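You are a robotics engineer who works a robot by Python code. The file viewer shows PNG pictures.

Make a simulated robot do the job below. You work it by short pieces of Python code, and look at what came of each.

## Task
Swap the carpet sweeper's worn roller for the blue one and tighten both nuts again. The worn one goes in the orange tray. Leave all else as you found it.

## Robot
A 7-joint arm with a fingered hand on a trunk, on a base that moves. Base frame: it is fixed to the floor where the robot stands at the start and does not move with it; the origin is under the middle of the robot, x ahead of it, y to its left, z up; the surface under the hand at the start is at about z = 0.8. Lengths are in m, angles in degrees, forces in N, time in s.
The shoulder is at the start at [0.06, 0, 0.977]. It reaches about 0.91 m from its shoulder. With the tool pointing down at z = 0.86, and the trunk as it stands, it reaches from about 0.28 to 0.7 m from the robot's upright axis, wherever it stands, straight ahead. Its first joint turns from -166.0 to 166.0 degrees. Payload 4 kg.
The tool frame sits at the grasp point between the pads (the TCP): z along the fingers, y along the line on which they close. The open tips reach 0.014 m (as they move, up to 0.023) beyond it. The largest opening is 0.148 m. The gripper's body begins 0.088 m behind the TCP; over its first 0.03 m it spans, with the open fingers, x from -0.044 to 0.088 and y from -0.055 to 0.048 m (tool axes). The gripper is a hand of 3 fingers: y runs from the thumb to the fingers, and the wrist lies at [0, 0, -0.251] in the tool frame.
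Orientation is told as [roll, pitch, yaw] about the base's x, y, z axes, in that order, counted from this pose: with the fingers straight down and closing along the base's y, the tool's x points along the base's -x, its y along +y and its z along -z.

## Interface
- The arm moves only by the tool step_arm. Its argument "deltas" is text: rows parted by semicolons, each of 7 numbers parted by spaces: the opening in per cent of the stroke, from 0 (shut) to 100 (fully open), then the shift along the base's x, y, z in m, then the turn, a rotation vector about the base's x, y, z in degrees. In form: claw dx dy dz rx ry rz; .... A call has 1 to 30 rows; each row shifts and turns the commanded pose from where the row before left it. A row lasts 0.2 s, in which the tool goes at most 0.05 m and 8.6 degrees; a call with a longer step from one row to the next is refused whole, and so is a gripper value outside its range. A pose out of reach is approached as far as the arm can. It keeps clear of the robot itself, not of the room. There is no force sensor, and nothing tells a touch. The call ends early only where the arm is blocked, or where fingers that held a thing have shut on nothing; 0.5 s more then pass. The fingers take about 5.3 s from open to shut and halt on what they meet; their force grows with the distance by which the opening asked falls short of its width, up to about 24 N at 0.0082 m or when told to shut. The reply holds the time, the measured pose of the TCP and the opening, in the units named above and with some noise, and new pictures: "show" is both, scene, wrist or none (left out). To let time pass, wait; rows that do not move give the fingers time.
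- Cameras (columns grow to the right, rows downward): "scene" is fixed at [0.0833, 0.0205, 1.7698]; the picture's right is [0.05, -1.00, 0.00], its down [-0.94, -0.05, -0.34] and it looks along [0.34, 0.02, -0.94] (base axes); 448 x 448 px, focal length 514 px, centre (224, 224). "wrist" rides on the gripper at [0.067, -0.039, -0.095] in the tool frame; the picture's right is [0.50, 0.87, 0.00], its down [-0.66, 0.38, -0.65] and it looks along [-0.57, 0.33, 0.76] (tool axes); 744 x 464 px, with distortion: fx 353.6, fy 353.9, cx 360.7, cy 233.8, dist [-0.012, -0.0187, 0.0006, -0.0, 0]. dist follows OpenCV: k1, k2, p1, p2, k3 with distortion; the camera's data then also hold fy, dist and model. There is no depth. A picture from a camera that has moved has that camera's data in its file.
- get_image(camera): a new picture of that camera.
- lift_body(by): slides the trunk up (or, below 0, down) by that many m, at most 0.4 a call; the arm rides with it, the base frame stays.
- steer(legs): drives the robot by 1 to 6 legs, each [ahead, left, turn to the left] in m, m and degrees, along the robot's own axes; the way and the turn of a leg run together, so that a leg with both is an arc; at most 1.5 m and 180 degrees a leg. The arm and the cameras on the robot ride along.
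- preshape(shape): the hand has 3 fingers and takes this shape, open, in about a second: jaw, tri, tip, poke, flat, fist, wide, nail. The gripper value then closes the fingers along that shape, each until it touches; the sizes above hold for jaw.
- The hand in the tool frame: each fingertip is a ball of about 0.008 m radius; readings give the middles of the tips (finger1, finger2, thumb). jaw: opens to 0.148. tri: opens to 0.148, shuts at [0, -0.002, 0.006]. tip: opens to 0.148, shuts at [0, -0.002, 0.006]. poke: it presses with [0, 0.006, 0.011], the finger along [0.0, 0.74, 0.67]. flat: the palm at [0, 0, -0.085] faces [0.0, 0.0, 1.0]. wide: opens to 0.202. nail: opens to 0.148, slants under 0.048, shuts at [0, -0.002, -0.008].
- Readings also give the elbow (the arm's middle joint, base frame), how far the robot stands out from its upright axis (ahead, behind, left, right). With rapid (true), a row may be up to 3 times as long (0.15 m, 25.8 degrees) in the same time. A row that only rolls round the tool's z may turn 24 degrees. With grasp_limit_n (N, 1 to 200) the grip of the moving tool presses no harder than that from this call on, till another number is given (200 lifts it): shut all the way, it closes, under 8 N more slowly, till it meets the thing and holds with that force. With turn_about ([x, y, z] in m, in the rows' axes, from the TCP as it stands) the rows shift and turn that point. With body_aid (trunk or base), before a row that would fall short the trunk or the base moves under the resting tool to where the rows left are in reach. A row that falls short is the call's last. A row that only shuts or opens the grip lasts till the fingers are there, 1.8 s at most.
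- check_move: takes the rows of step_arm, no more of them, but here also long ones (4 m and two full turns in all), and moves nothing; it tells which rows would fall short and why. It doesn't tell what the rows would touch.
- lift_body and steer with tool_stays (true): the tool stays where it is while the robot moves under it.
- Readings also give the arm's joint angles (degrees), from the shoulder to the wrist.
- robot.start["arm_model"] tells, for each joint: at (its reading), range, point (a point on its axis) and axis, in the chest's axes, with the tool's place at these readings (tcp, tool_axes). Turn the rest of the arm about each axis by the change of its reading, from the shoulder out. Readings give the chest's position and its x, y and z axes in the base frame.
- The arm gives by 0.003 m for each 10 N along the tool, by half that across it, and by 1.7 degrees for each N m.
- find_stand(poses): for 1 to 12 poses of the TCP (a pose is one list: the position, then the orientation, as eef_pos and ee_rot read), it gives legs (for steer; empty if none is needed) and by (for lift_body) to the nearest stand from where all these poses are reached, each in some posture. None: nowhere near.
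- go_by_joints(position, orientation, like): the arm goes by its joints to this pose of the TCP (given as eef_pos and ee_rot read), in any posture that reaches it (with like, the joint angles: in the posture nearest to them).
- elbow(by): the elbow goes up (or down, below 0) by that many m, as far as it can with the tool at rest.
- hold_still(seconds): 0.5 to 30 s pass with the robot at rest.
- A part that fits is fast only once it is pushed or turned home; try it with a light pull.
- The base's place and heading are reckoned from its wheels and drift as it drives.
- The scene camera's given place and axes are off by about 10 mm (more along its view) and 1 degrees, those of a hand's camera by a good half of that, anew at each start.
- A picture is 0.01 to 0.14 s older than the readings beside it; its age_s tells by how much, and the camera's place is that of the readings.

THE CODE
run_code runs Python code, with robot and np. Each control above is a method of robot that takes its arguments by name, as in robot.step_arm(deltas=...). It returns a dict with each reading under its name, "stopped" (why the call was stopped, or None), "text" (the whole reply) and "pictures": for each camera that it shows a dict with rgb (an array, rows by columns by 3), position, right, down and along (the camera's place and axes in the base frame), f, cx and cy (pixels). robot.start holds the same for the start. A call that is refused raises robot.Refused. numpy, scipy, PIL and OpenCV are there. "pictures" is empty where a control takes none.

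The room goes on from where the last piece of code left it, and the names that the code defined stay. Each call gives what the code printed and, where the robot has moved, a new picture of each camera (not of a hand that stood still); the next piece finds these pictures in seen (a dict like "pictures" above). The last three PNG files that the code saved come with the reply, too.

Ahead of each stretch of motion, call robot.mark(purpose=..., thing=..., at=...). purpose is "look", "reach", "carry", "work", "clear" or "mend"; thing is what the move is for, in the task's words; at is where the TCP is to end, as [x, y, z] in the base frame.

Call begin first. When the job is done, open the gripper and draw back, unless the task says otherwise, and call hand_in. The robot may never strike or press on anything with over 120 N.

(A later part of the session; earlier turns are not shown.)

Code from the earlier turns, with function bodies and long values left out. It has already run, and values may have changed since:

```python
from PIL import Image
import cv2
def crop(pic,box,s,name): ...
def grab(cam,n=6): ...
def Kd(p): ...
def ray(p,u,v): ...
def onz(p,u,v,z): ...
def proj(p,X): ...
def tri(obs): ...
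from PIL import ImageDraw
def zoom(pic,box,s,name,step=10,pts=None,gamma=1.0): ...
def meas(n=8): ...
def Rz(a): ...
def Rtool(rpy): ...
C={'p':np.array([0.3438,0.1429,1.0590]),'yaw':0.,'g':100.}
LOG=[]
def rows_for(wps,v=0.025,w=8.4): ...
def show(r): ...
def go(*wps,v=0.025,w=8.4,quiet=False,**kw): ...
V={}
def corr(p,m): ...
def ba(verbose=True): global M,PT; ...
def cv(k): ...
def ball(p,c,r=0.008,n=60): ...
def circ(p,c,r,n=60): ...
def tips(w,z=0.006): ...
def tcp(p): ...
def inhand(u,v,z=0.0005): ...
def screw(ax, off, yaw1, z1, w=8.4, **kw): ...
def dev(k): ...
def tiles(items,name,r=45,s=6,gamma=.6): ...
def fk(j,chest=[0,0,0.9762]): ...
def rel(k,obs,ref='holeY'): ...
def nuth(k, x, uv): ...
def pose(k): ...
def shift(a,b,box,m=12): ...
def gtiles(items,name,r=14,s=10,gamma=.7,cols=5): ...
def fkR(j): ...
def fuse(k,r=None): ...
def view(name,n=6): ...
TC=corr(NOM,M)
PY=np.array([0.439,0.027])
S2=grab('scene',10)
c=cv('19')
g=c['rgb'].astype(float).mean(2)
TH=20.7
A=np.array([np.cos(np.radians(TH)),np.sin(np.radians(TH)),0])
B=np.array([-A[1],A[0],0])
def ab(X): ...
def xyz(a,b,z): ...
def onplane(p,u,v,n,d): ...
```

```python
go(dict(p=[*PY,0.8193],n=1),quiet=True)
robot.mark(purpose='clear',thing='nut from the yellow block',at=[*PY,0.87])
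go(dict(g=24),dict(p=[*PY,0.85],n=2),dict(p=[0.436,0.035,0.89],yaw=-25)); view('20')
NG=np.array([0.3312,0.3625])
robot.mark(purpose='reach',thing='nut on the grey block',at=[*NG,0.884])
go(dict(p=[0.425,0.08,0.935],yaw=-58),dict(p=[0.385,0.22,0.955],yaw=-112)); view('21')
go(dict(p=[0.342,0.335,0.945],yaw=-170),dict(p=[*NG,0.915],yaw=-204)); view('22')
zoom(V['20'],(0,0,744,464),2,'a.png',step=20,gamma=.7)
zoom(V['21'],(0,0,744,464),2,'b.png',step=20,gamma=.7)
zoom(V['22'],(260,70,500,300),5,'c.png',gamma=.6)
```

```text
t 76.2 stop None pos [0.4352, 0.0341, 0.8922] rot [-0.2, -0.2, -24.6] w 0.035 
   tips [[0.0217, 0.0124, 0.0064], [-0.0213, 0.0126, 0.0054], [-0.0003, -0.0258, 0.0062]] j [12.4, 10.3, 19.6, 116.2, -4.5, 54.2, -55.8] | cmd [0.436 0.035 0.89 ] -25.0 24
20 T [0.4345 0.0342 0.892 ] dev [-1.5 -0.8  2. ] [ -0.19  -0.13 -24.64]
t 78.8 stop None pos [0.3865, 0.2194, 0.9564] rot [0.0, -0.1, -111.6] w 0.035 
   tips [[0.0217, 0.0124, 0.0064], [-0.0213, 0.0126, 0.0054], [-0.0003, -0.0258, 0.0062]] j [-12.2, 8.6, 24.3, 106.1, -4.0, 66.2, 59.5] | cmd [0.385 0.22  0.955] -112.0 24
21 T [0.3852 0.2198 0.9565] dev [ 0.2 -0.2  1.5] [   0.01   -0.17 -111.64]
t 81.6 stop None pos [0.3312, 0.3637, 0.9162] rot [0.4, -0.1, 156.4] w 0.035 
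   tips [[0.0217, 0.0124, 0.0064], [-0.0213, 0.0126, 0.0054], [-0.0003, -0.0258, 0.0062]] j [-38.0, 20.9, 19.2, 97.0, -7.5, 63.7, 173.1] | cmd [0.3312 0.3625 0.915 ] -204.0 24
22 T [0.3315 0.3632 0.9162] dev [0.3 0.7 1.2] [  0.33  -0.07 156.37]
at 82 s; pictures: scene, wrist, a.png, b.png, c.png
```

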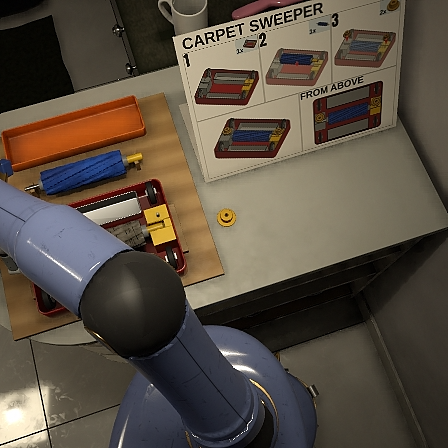

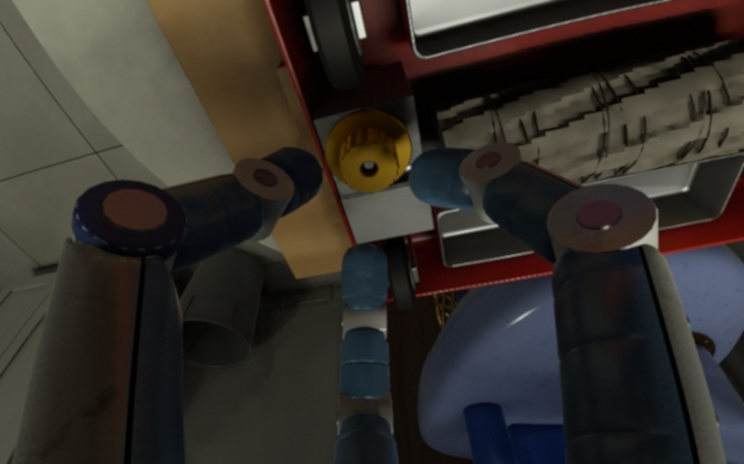

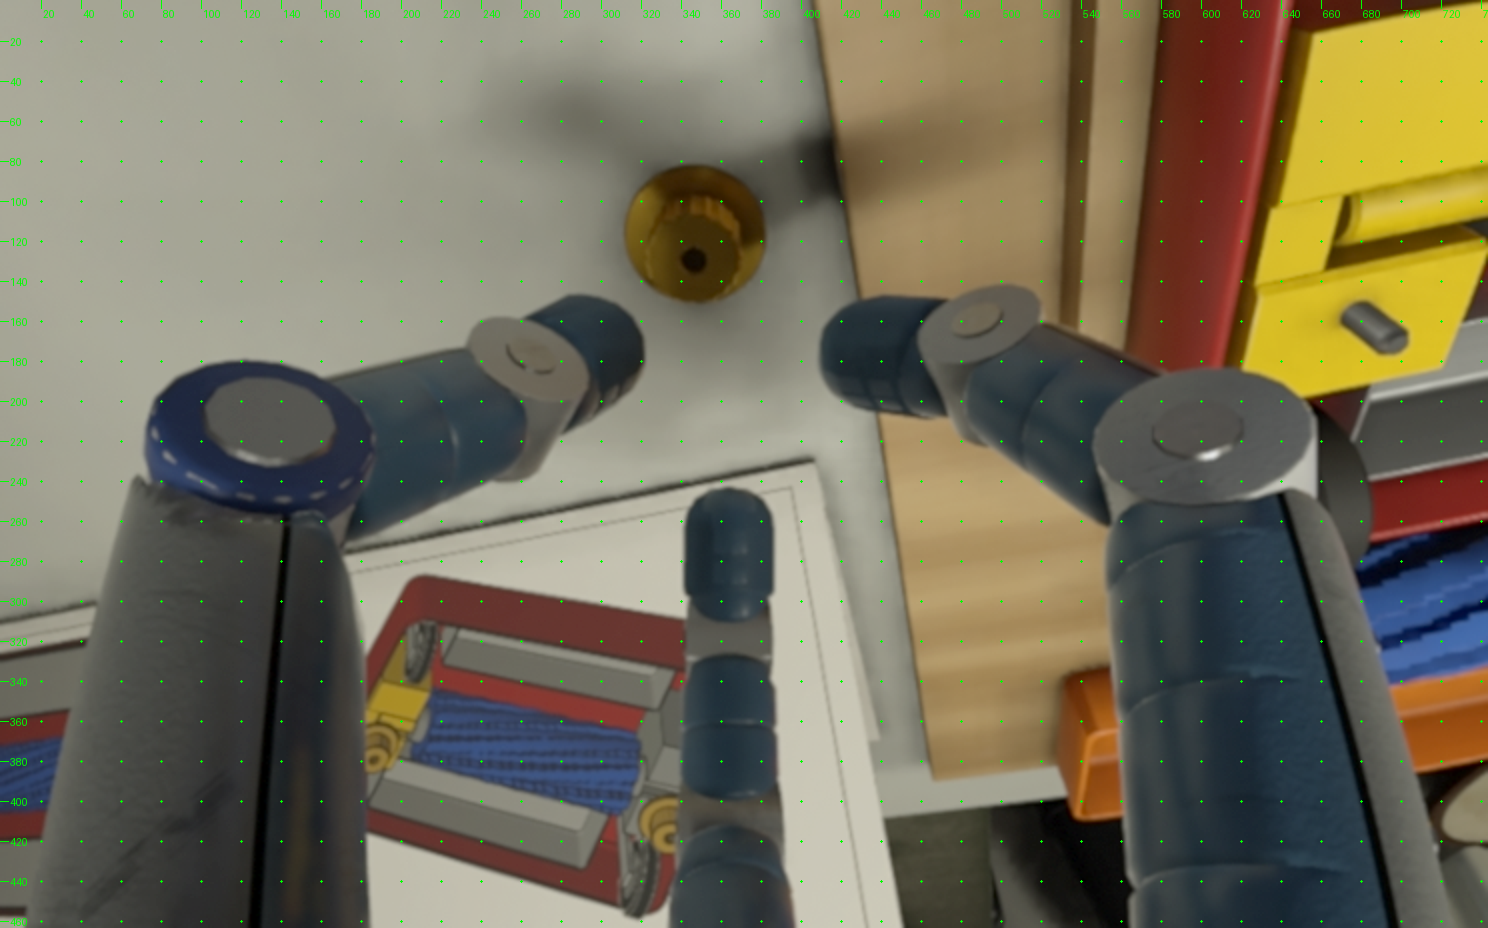

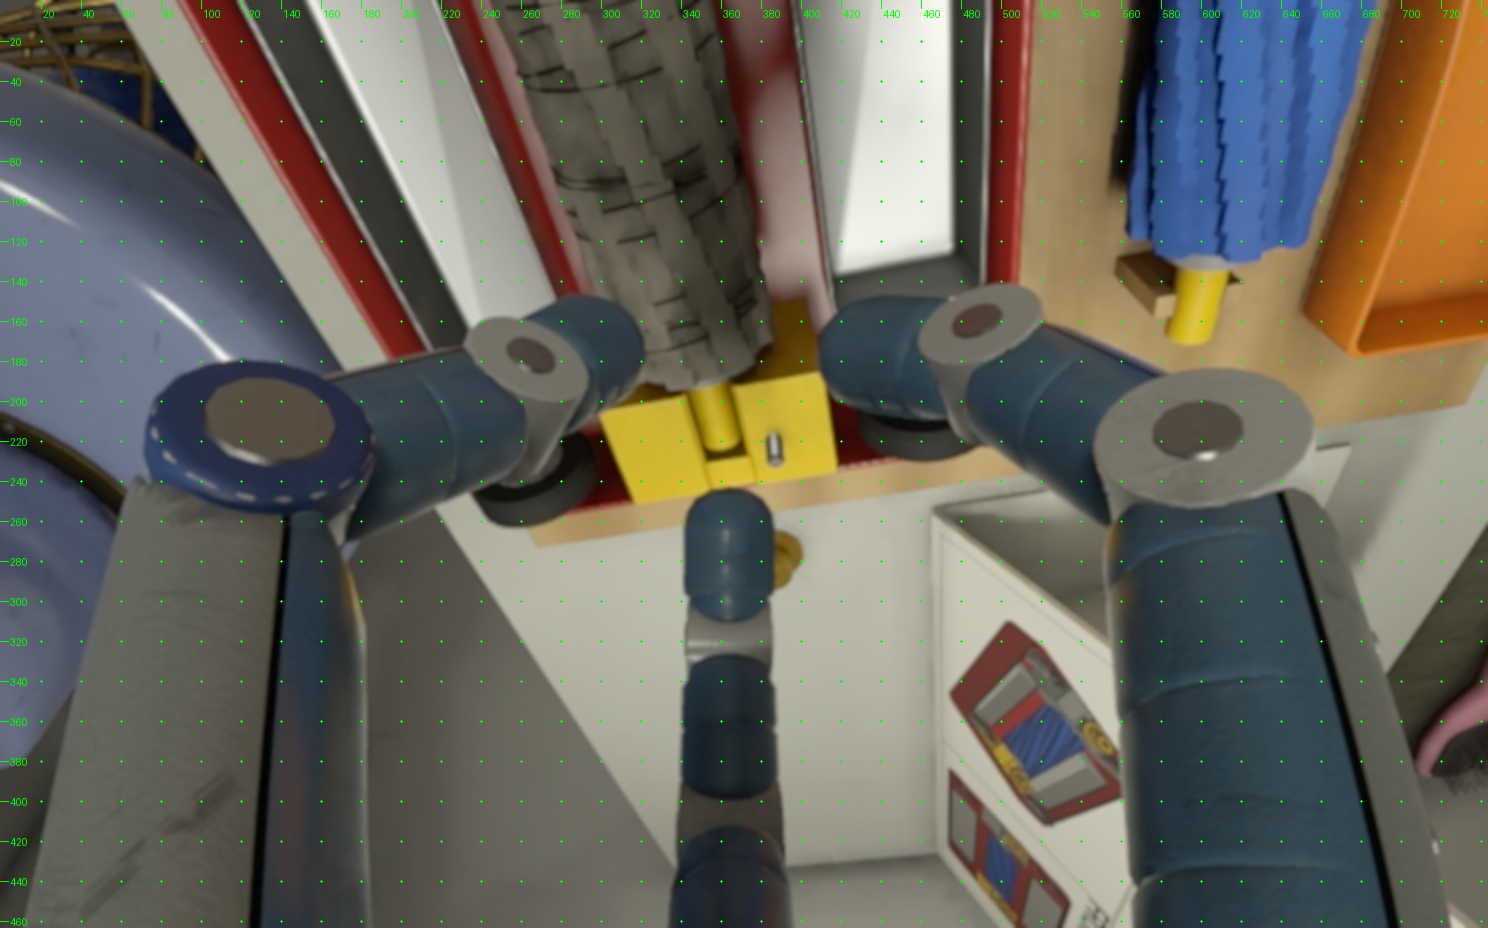

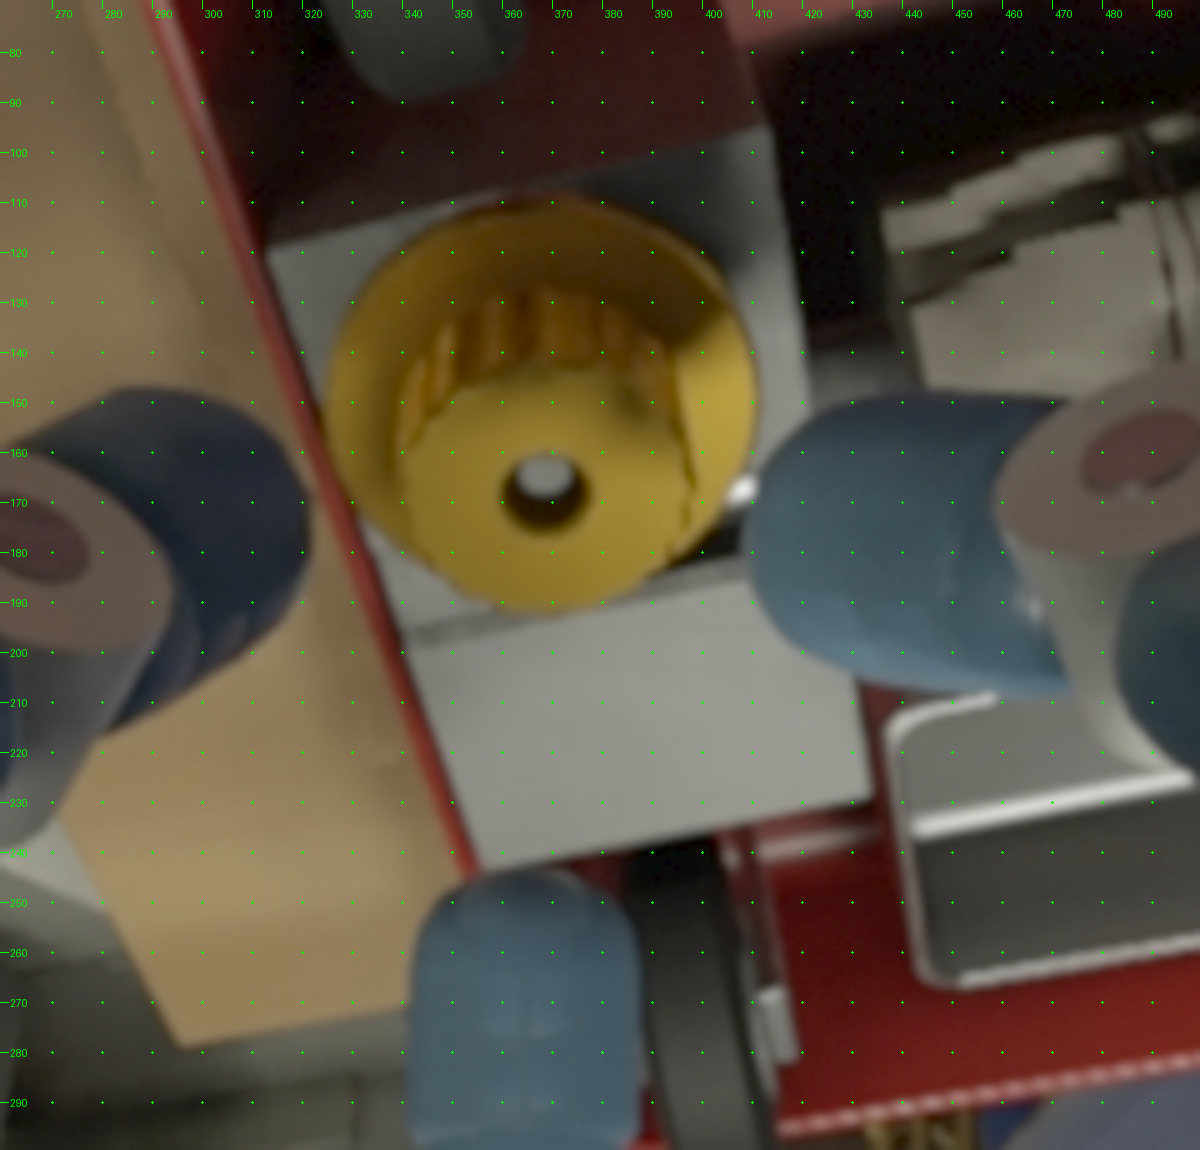

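```python
c=cv('22')
PT['holeG']=onz(c,368.5,168,0.884)
for n,uv,z in [('gFO',(312.5,119.5),.8686),('gFI',(413.5,94),.8686),('gNI',(434,229.3),.8686),('gNO',(356.3,243.8),.8686)]:
    PT[n]=onz(c,*uv,z);print(n,PT[n],ab(PT[n]))
for n in ['FO','FI','NI','NO','holeY','holeG']: print(n,PT[n],ab(PT[n]))
print(tri([(c,368.5,168),(cv('17'),210,382.8)]),tri([(c,368.5,168),(cv('0'),575.8,183.8)]))
print('nutY on table',onz(cv('20'),346.5,129.3,0.8198))
SAVE=dict(PT)
```

```text
gFO [0.3424 0.3855 0.8686] [0.4565 0.2396 0.8686]
gFI [0.3576 0.3457 0.8686] [0.4568 0.197  0.8686]
gNI [0.2891 0.3196 0.8686] [0.3834 0.1968 0.8686]
gNO [0.2742 0.3595 0.8686] [0.3836 0.2394 0.8686]
FO [0.4351 0.141  0.869 ] [ 0.4569 -0.0219  0.869 ]
FI [0.42   0.1807 0.8683] [0.4567 0.0206 0.8683]
NI [0.352  0.1549 0.8683] [0.384  0.0205 0.8683]
NO [0.367  0.1153 0.8688] [ 0.3841 -0.0219  0.8688]
holeY [0.4102 0.1522 0.884 ] [ 0.4375 -0.0026  0.884 ]
holeG [0.3309 0.3608 0.884 ] [0.4371 0.2205 0.884 ]
(array([0.3318, 0.3609, 0.8859]), [array([0.1, 0.6]), array([-0.2, -0.2])]) (array([0.3314, 0.361 , 0.8852]), [array([-0.4,  0.5]), array([-0.3,  0. ])])
nutY on table [0.4373 0.0263 0.8198]
at 82 s; pictures: none, as the robot has not moved
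```

```python
xy=np.array([0.3308,0.3604])
robot.mark(purpose='reach',thing='nut on the grey block',at=[*xy,0.884])
go(dict(p=[*xy,0.900],yaw=-200,n=2),dict(p=[*xy,0.8828],n=3)); view('23')
zoom(V['23'],(260,70,500,300),4,'a.png',gamma=.6,pts=proj(TC,[[0,0,0]]))
```

```text
t 83.0 stop None pos [0.3313, 0.3608, 0.8831] rot [0.0, -0.3, 160.3] w 0.035 
   tips [[0.0217, 0.0124, 0.0064], [-0.0213, 0.0126, 0.0054], [-0.0003, -0.0258, 0.0062]] j [-37.6, 22.5, 19.3, 100.8, -8.2, 58.1, 169.5] | cmd [0.3308 0.3604 0.8828] -200.0 24
23 T [0.3306 0.3603 0.8837] dev [-0.2 -0.1  0.9] [ -0.06  -0.28 160.34]
at 83 s; pictures: scene, wrist, a.png
```

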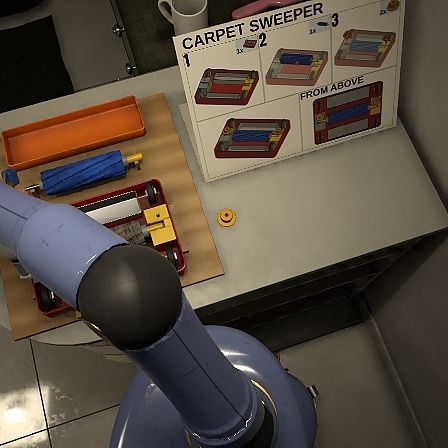

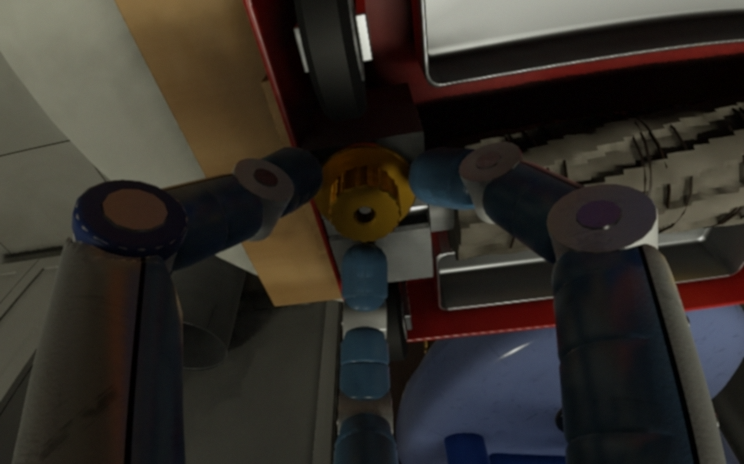

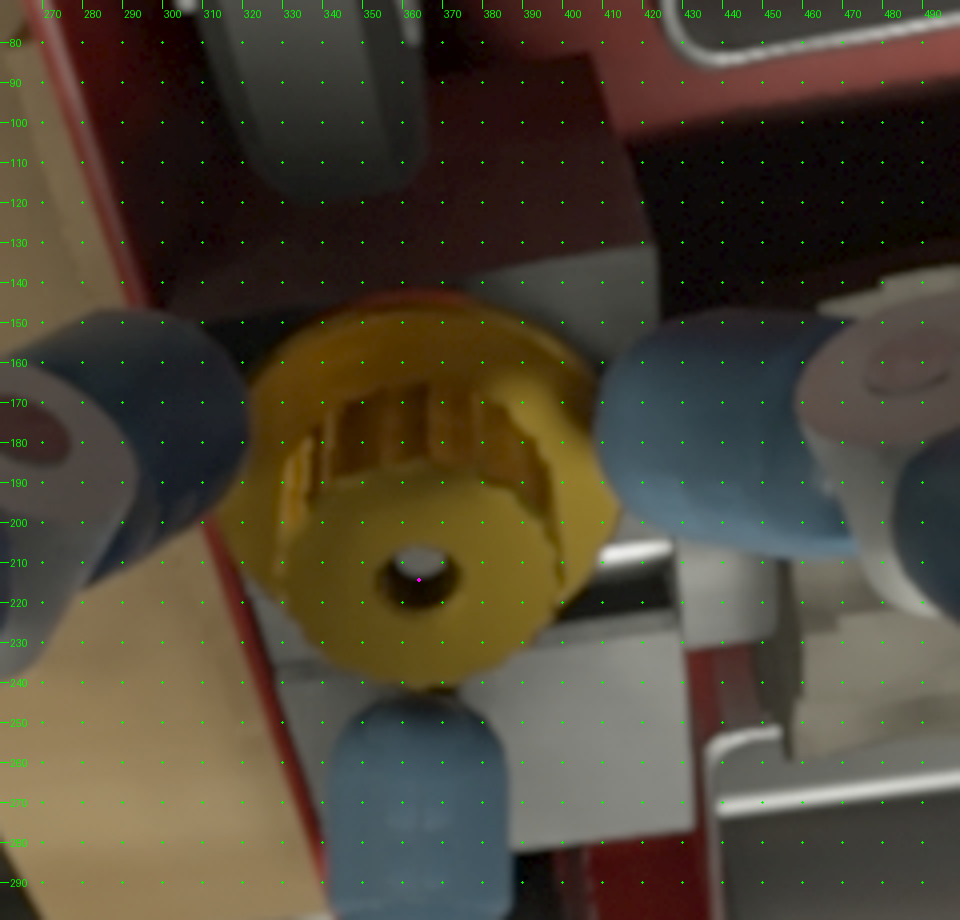

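```python
robot.mark(purpose='work',thing='unscrew the nut on the grey block',at=[*xy,0.89])
go(dict(g=0),grasp_limit_n=18); view('24')
go(dict(p=[*xy,0.8831],yaw=-121)); view('25')
print(shift('24','25',(350,200,380,225)))
tiles([('24',364,214),('25',364,214)],'a.png',r=60,s=6,gamma=.8)
tiles([('24',364,214),('25',364,214)],'b.png',r=20,s=14,gamma=.8)
```

```text
t 84.4 stop None pos [0.3317, 0.3608, 0.8844] rot [-0.1, -0.3, 160.3] w 0.0199 
   tips [[0.0147, 0.0091, 0.005], [-0.0143, 0.0078, 0.0051], [0.0006, -0.0167, 0.0062]] j [-37.5, 22.5, 19.3, 100.8, -8.2, 58.0, 169.5] | cmd [0.3308 0.3604 0.8828] -200.0 0
24 T [0.3312 0.3606 0.8843] dev [0.4 0.2 1.5] [ -0.17  -0.28 160.3 ]
t 86.9 stop None pos [0.327, 0.36, 0.8836] rot [0.0, -0.2, -120.6] w 0.0177 
   tips [[0.0112, -0.012, -0.0033], [-0.0042, 0.0173, 0.0017], [0.0007, -0.0109, 0.003]] j [-27.2, 24.5, 33.1, 101.2, -15.3, 59.1, 96.5] | cmd [0.3308 0.3604 0.8831] -121.0 0
25 T [0.3277 0.3593 0.8834] dev [-3.1 -1.1  0.3] [   0.     -0.19 -120.56]
[-7.29 -0.77  0.69]
at 87 s; pictures: scene, wrist, a.png, b.png
```

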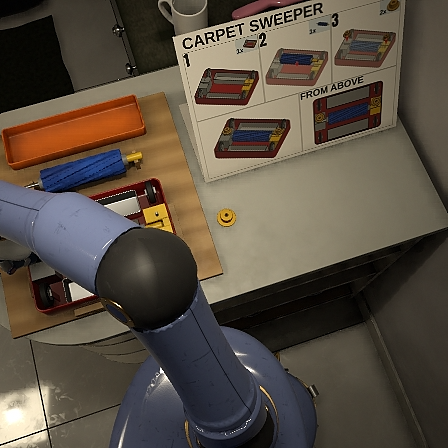

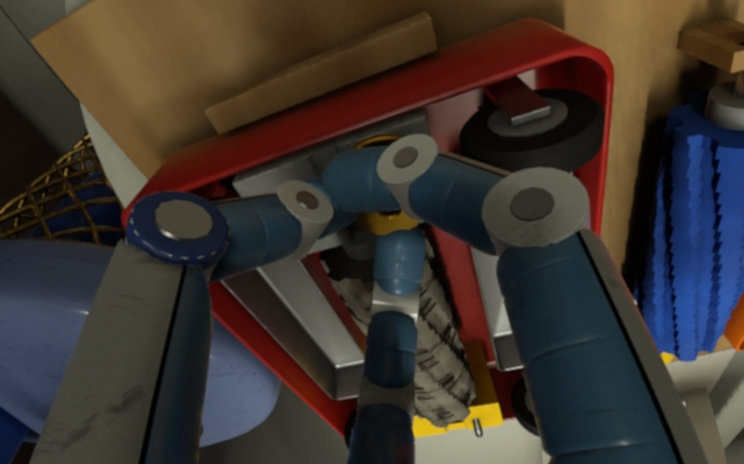

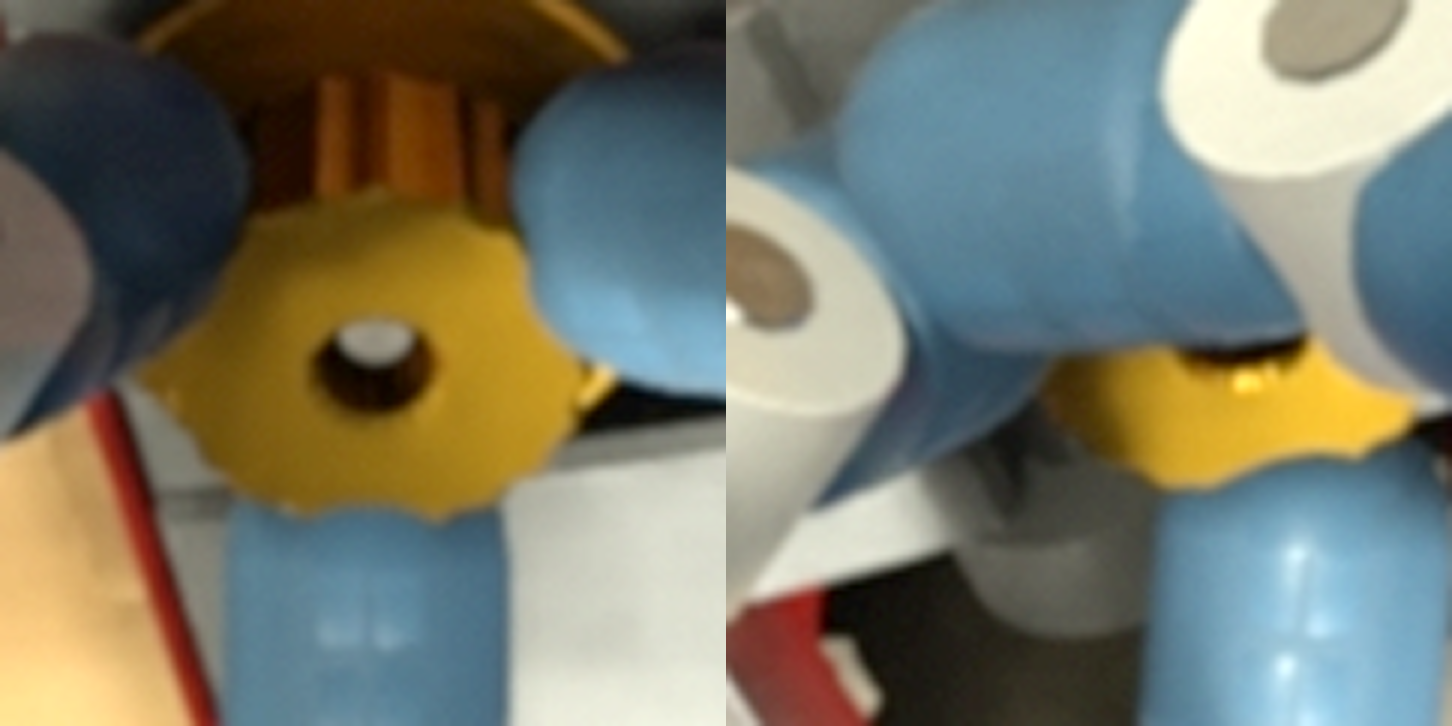

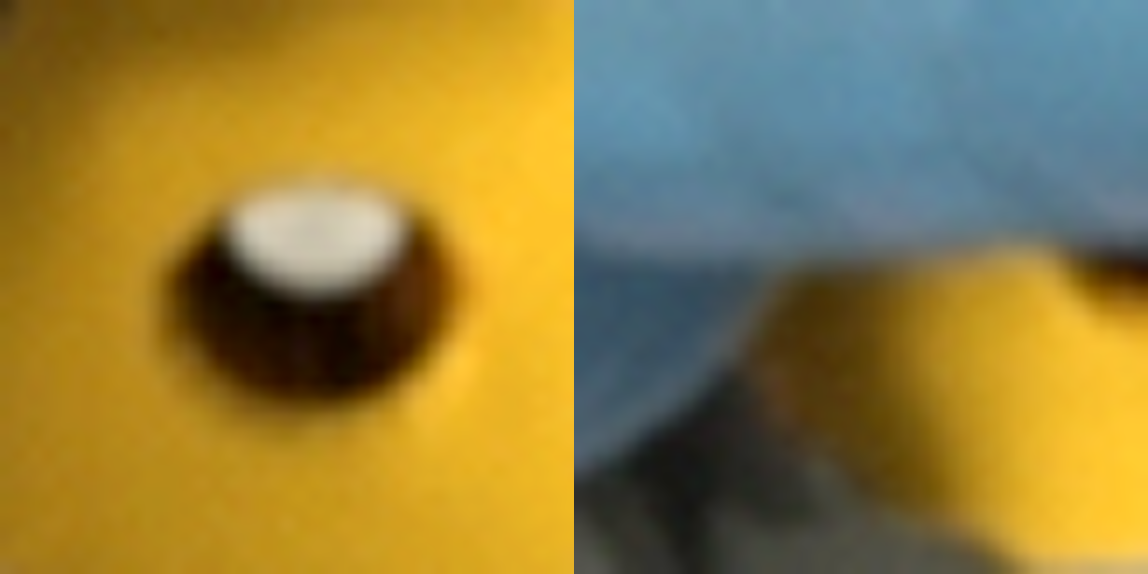

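```python
S3=grab('scene',8)
a=np.hstack([S2['rgb'][160:330,0:200],S3['rgb'][160:330,0:200]])
Image.fromarray(a).resize((400*4,170*4),Image.BICUBIC).save('a.png')
zoom(V['25'],(100,0,680,464),2.4,'b.png',step=20,gamma=.7,pts=[proj(cv('25'),PT[n])[0] for n in ['gFO','gFI','gNI','gNO','holeG','FO','FI','studY']])
print(LOG[-1][1]['text'])
```

```text
time_s: 86.9
eef_pos: [0.327, 0.36, 0.8836]
ee_rot: [0.0, -0.2, -120.6]
gripper_width: 0.0177
shape: jaw
fingertips: [[0.0112, -0.012, -0.0033], [-0.0042, 0.0173, 0.0017], [0.0007, -0.0109, 0.003]]
joint angles: [-27.2, 24.5, 33.1, 101.2, -15.3, 59.1, 96.5]
elbow: [0.1996, 0.0933, 1.2704]
joints allow a turn about the tool's z of: [90.0, -310.0]
trunk travel left (down, up): [-0.412, 0.178]
robot x, y, heading: [-0.0008, 0.0013, 0.1]
stands out: [0.379, 0.285, 0.468, 0.261]
chest position: [-0.0008, 0.0015, 0.977]
chest axes: [[1.0, 0.0003, 0.0004], [-0.0003, 1.0, 0.0], [-0.0004, 0.0, 1.0]]
at 87 s; pictures: a.png, b.png
```

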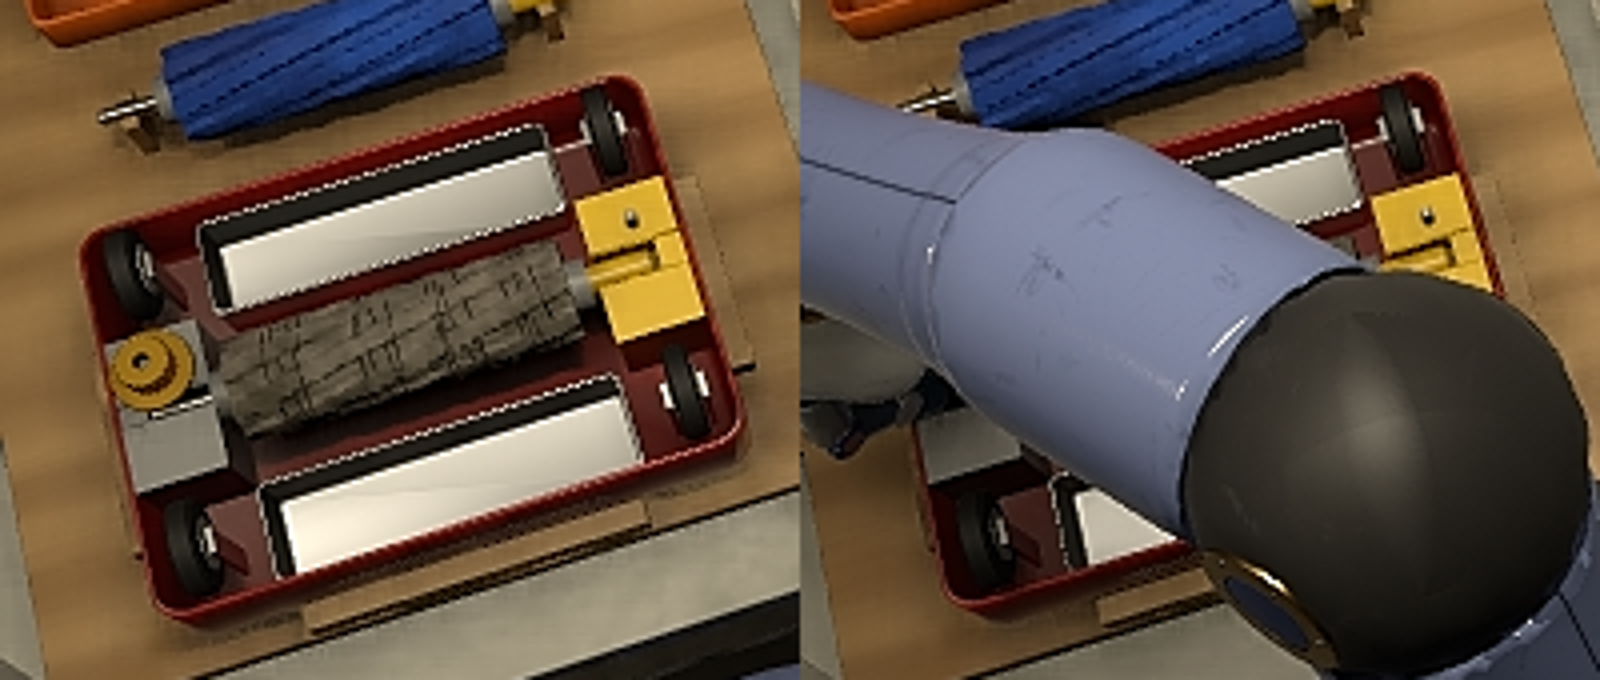

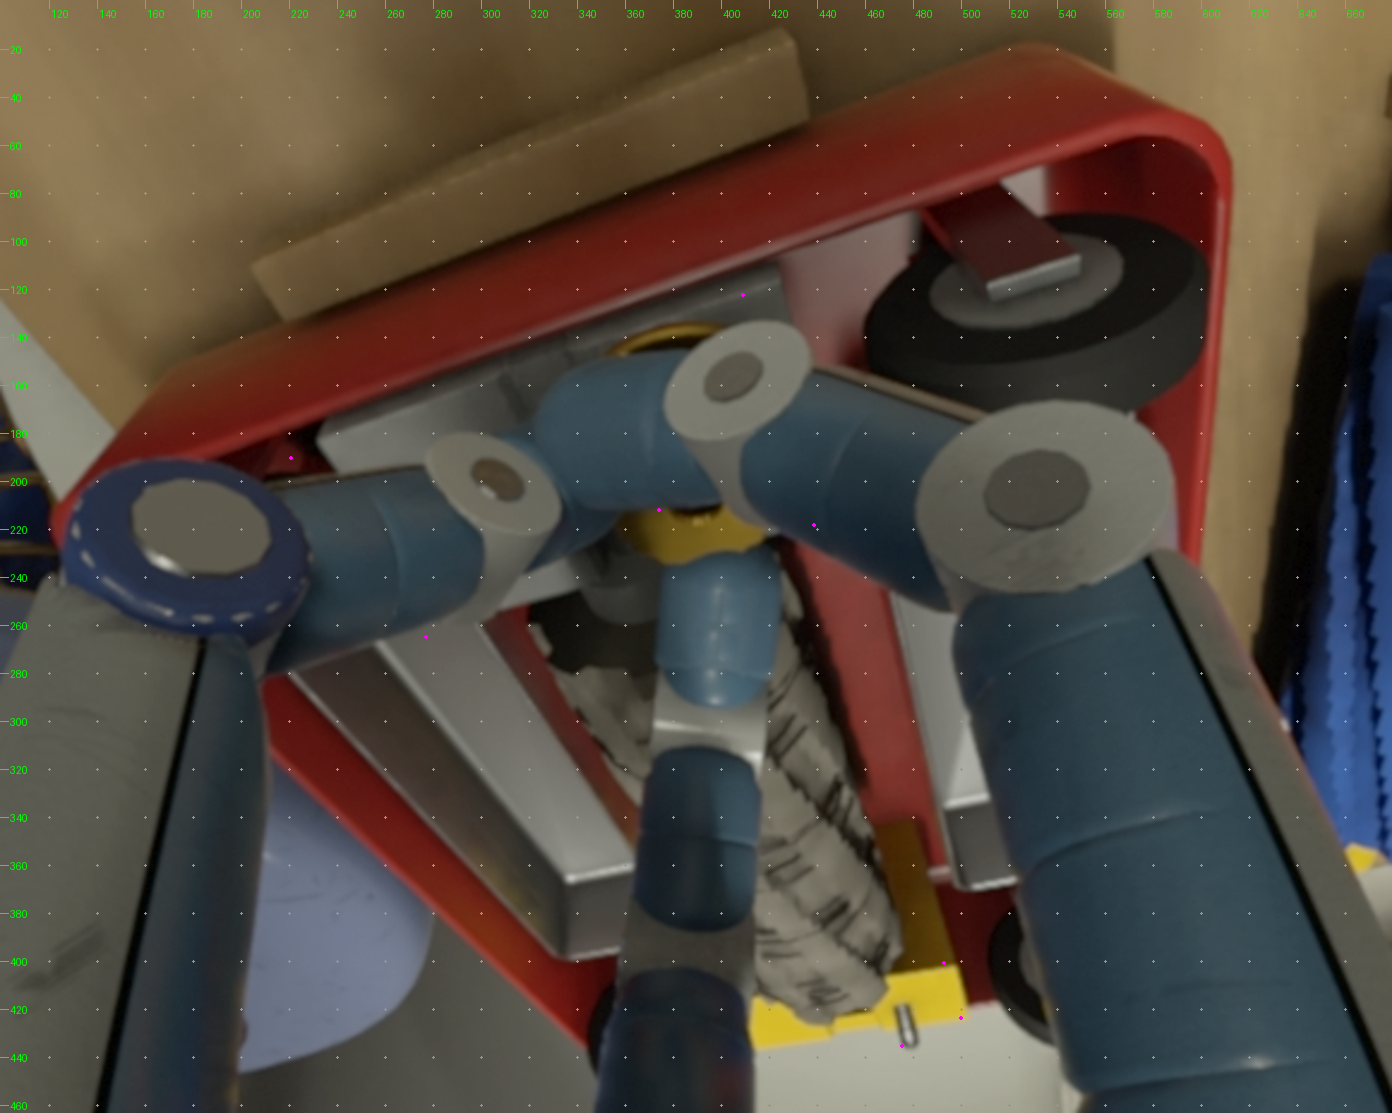

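```python
x=rel('25',{'gFO':(424,116),'gNO':(231.5,182),'holeG':(389,206)},'holeG')
xy=x[:2]-[0.0008,0.0005]
robot.mark(purpose='mend',thing='grip on the nut on the grey block',at=[*xy,0.883])
go(dict(g=26),dict(p=[*xy,0.8828],n=2)); view('26',12)
zoom(V['26'],(260,70,500,300),4,'a.png',gamma=.6,pts=proj(TC,[[0,0,0]]))
tiles([('23',364,214),('26',364,214)],'b.png',r=45,s=8,gamma=.8)
```

```text
25 holeG [ 0.3356  0.3628  0.8831 -0.8954] minus tcp [ 7.8868  3.4667 -0.2925] res [ 0.9 -0.1  0.2  0.4 -1.2 -0.3]
t 89.0 stop None pos [0.3328, 0.362, 0.8851] rot [0.1, -0.2, -120.5] w 0.0393 
   tips [[0.0234, 0.0137, 0.0053], [-0.024, 0.0112, 0.006], [-0.0004, -0.0271, 0.0065]] j [-27.3, 25.1, 33.0, 99.7, -15.6, 59.9, 96.1] | cmd [0.3348 0.3623 0.8828] -121.0 26
26 T [0.3332 0.3622 0.8855] dev [-1.5 -0.1  2.7] [   0.09   -0.15 -120.42]
at 89 s; pictures: scene, wrist, a.png, b.png
```

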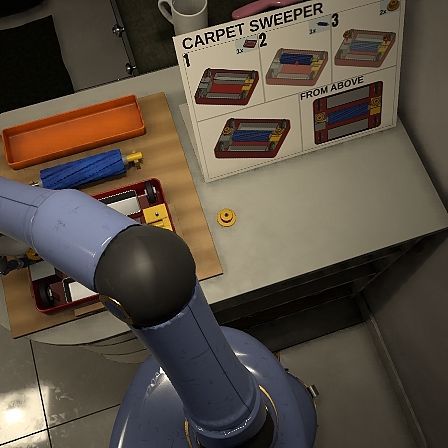

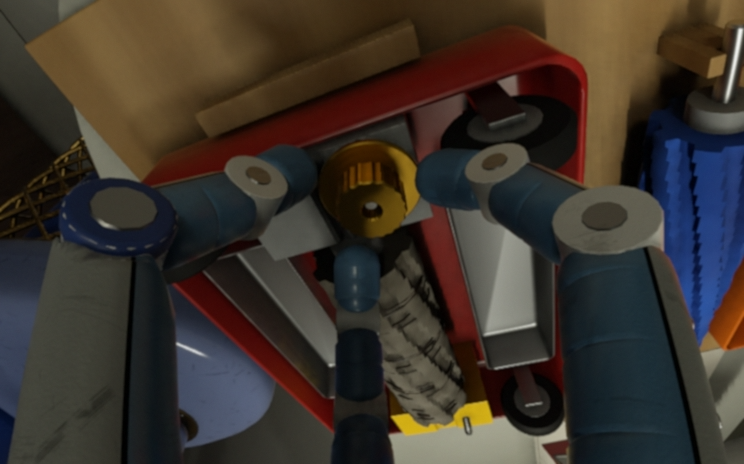

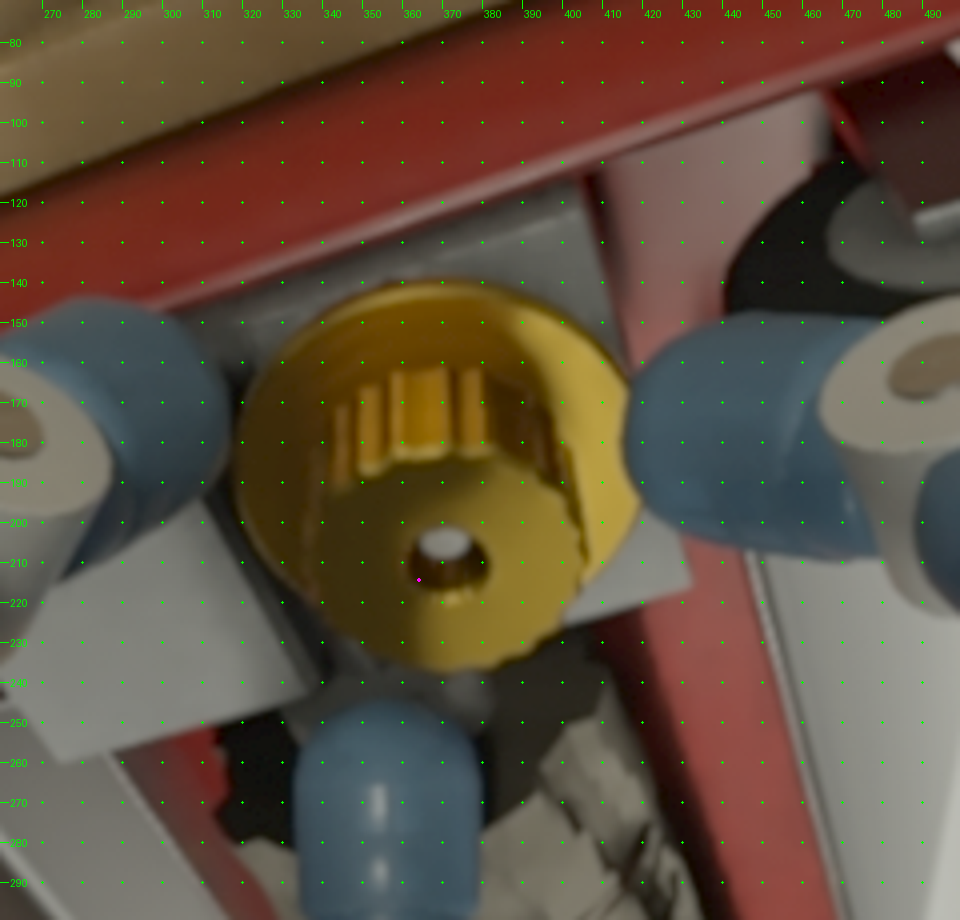

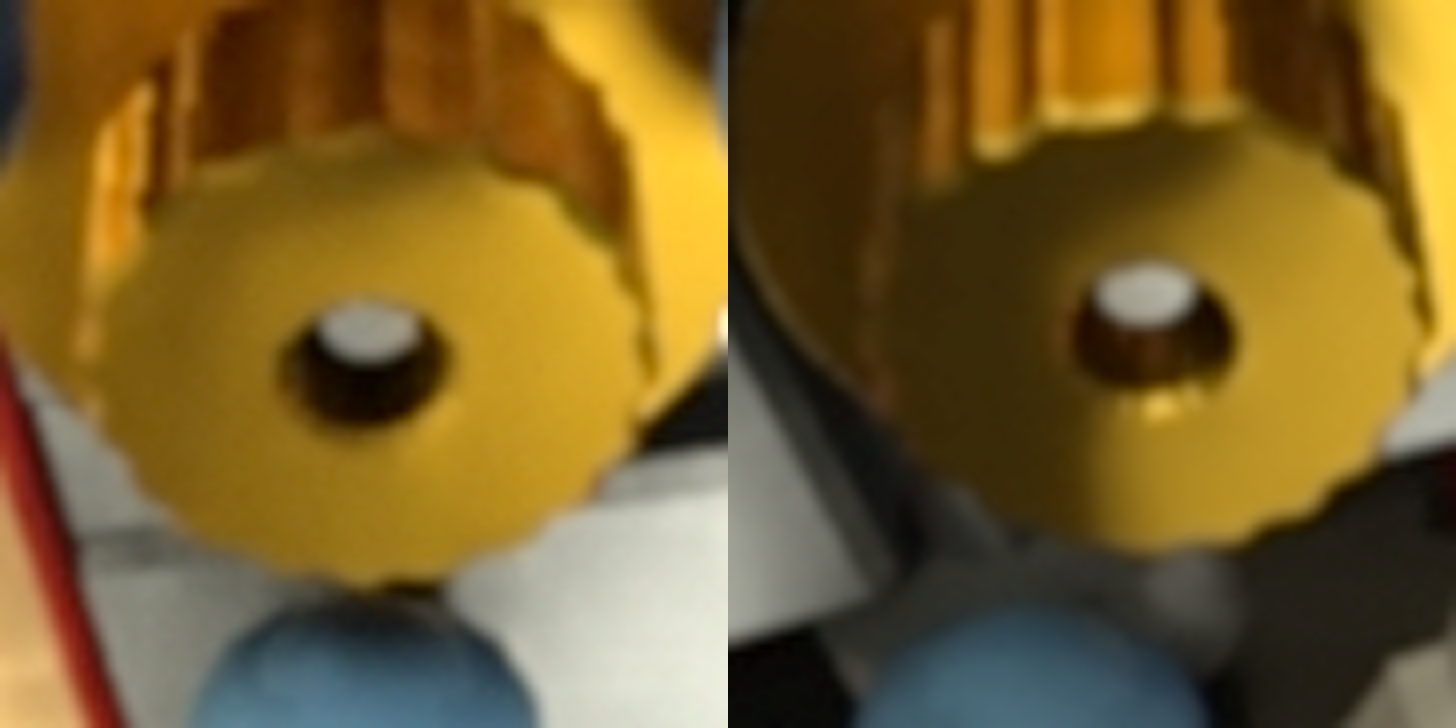

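```python
def polar(k,uv,z,r0=0.008,r1=0.015,nr=70,nt=1440):
    c=cv(k);X=onz(c,*uv,z)
    t=np.linspace(0,2*np.pi,nt,endpoint=False);r=np.linspace(r1,r0,nr)
    P=X+np.stack([np.outer(r,np.cos(t)),np.outer(r,np.sin(t)),np.zeros((nr,nt))],-1)
    q=proj(c,P.reshape(-1,3)).reshape(nr,nt,2).astype(np.float32)
    a=cv2.remap(c['rgb'].astype(np.float32),q[...,0],q[...,1],cv2.INTER_CUBIC)
    a=255*np.clip(a/np.percentile(a,98),0,1)**.8
    return cv2.resize(a.astype(np.uint8),(nt,nr*3))
def polars(items,name):
    im=Image.fromarray(np.vstack([polar(*i) for i in items]));d=ImageDraw.Draw(im)
    for a in range(0,360,15):
        d.text((a*4+2,0),str(a),fill=(0,255,0))
        for j in range(len(items)): d.line([(a*4,j*210+150),(a*4,j*210+210)],fill=(0,255,0))
    im.save(name)
polars([('22',(368.5,168),.884),('23',(364.3,214.5),.884),('26',(372,210.3),.884)],'a.png')
x=rel('26',{'gFO':(404.5,121),'gFI':(433,215.5),'gNI':(274.5,260.5)},'holeG');nuth('26',x,(372,210.3))
```

```text
26 holeG [ 0.3351  0.3628  0.8828 -0.4635] minus tcp [ 1.8475  0.6609 -2.6545] res [-0.1  0.1  0.1 -0.1 -0.1 -0.1]
  nut up by 1.2 mm, miss 0.8
at 89 s; pictures: a.png
```

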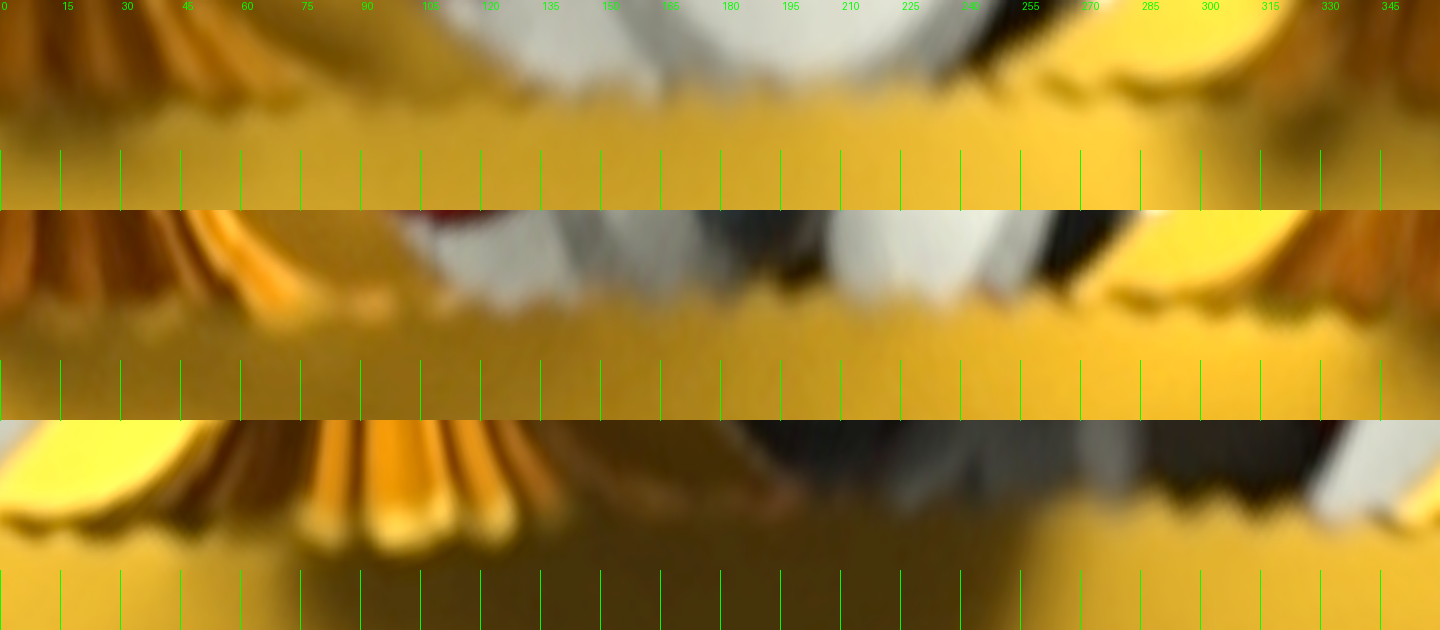

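```python
o=inhand(372,210.3,0.002);d=V['26']['R']@[o[0],o[1],0];print(o,d)
tgt=C['p']+d+[0,0,-0.0030]
go(dict(p=tgt,g=21,n=2),dict(g=0),grasp_limit_n=200); view('27')
robot.mark(purpose='work',thing='unscrew the nut on the grey block',at=[*tgt[:2],0.89])
def tipang(r):
    t=np.array(r['fingertips']);a=np.degrees(np.arctan2(t[:,1],t[:,0]))-[30,150,-90]
    a=(a+180)%360-180;rr=np.hypot(t[:,0],t[:,1]);s=rr*np.sin(np.radians(a))*1000
    print('   side',s.round(1),'r',(rr*1000).round(1),'z',(t[:,2]*1000).round(1),'dev',((np.array(r['eef_pos'])-C['p'])*1000).round(1),'yaw',r['ee_rot'][2],round(C['yaw']%360,1));return s,t[:,2]*1000
tipang(LOG[-1][1]);ks=['27']
for i in range(2):
    r=go(dict(yaw=C['yaw']+15),quiet=True);s,z=tipang(r);k='28_%d'%i;view(k);ks.append(k)
    if abs(s).max()>7 or z.min()<1.5: break
tiles([(k,364,205) for k in ks],'a.png',r=65,s=4,gamma=.8)
```

```text
[0.0016 0.0022 0.002 ] [ 0.0027  0.0003 -0.    ]
t 90.5 stop None pos [0.3365, 0.3621, 0.8816] rot [-0.2, 0.0, -120.5] w 0.0291 
   tips [[0.013, 0.0086, 0.0035], [-0.0113, 0.0081, 0.0024], [0.0001, -0.0188, 0.0044]] j [-27.1, 25.6, 32.8, 99.6, -15.6, 59.4, 95.8] | cmd [0.3375 0.3625 0.8798] -121.0 0
27 T [0.3365 0.3623 0.8818] dev [-0.9 -0.2  2. ] [  -0.17    0.03 -120.48]
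   side [ 0.9 -1.4  0.1] r [15.6 13.9 18.8] z [3.5 2.4 4.4] dev [-1.  -0.4  1.8] yaw -120.5 239.0
   side [ 0.9 -1.4 -0.3] r [15.6 13.9 17.9] z [3.5 2.4 4.1] dev [-0.7  0.1  1.9] yaw -105.7 254.0
28_0 T [0.337  0.3629 0.8822] dev [-0.5  0.3  2.4] [  -0.09    0.08 -105.63]
   side [ 0.9 -1.4 -0.3] r [15.6 13.9 17.9] z [3.5 2.4 4.1] dev [-1.1 -0.3  1.8] yaw -90.8 269.0
28_1 T [0.3367 0.3625 0.8822] dev [-0.8 -0.1  2.4] [ -0.01   0.31 -90.76]
at 92 s; pictures: scene, wrist, a.png
```

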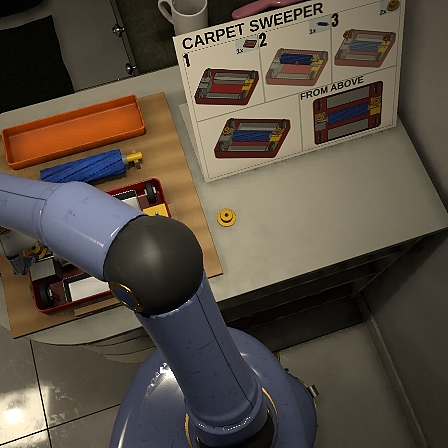

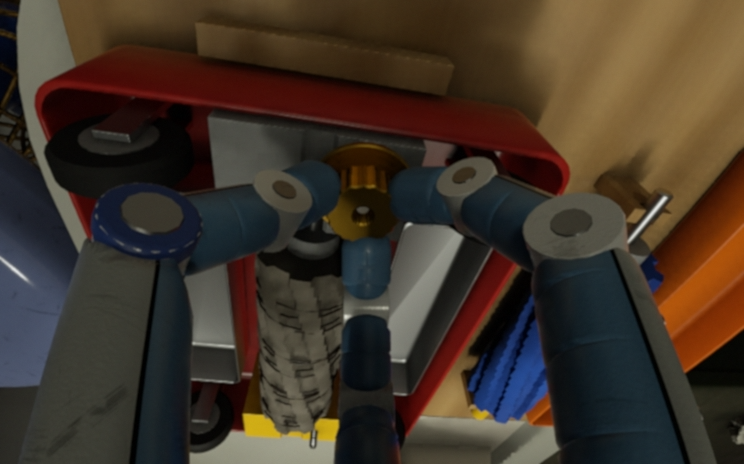

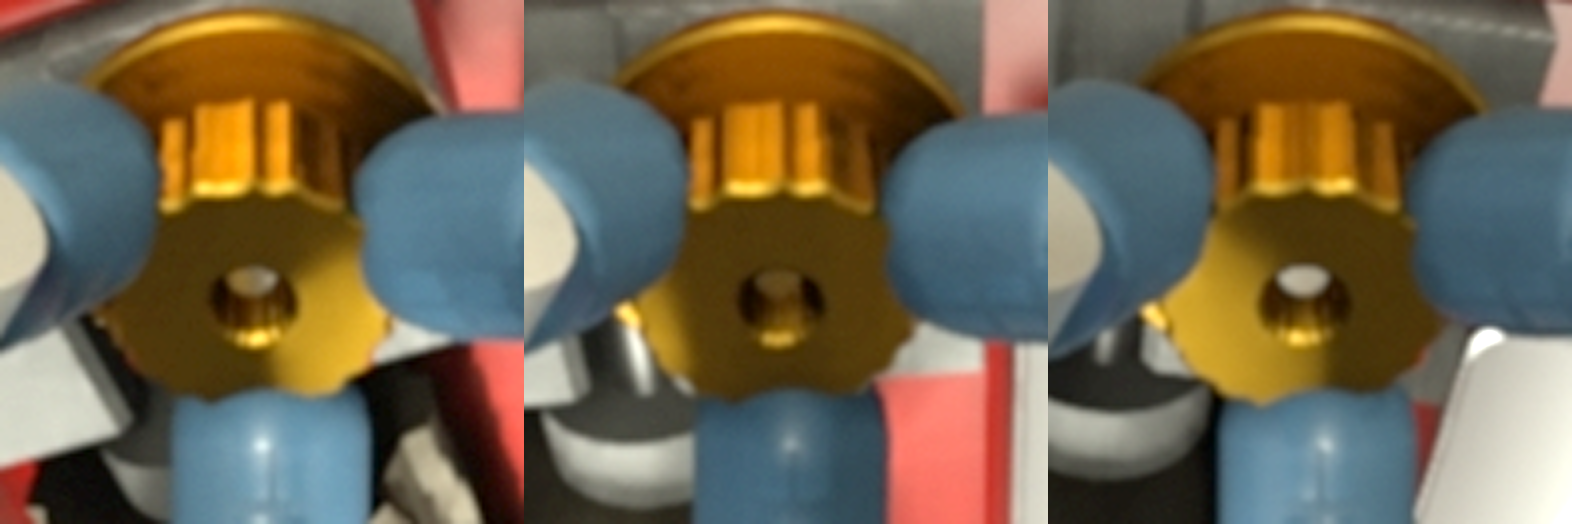

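```python
go(dict(p=C['p']+[0,0,0.0015],yaw=20,w=14),rapid=True,grasp_limit_n=12); view('29');s,z=tipang(LOG[-1][1])
if abs(s).max()<4:
    go(dict(p=C['p']+[0,0,0.0010],yaw=140,w=16),rapid=True); view('G1');tipang(LOG[-1][1])
    zoom(V['G1'],(240,70,500,310),4,'a.png',gamma=.6,pts=proj(TC,[[0,0,0]]))
```

```text
t 94.1 stop None pos [0.3363, 0.3647, 0.8812] rot [0.4, 0.0, 20.3] w 0.0284 
   tips [[0.0145, 0.0091, 0.0043], [-0.0122, 0.008, 0.0027], [0.0, -0.0186, 0.004]] j [-6.9, 37.7, 64.6, 99.5, -36.6, 66.7, -28.1] | cmd [0.3375 0.3625 0.8813] 20.0 0
29 T [0.3359 0.3644 0.8825] dev [-1.6  1.9  1.2] [ 0.39  0.02 20.26]
   side [ 0.6 -0.8  0. ] r [17.1 14.6 18.6] z [4.3 2.7 4. ] dev [-1.2  2.2 -0.1] yaw 20.3 20.0
t 96.1 stop None pos [0.3354, 0.3618, 0.8845] rot [0.4, -0.2, 140.3] w 0.0265 
   tips [[0.0144, 0.0096, 0.0037], [-0.0152, 0.0079, 0.0043], [0.0002, -0.0184, 0.0036]] j [-0.3, 56.3, 86.2, 99.4, -56.6, 81.6, -134.3] | cmd [0.3375 0.3625 0.8823] 140.0 0
G1 T [0.3355 0.3619 0.884 ] dev [-2.  -0.6  1.7] [  0.3   -0.28 140.3 ]
   side [1.1 0.8 0.2] r [17.3 17.1 18.4] z [3.7 4.3 3.6] dev [-2.1 -0.7  2.2] yaw 140.3 140.0
at 96 s; pictures: scene, wrist, a.png
```

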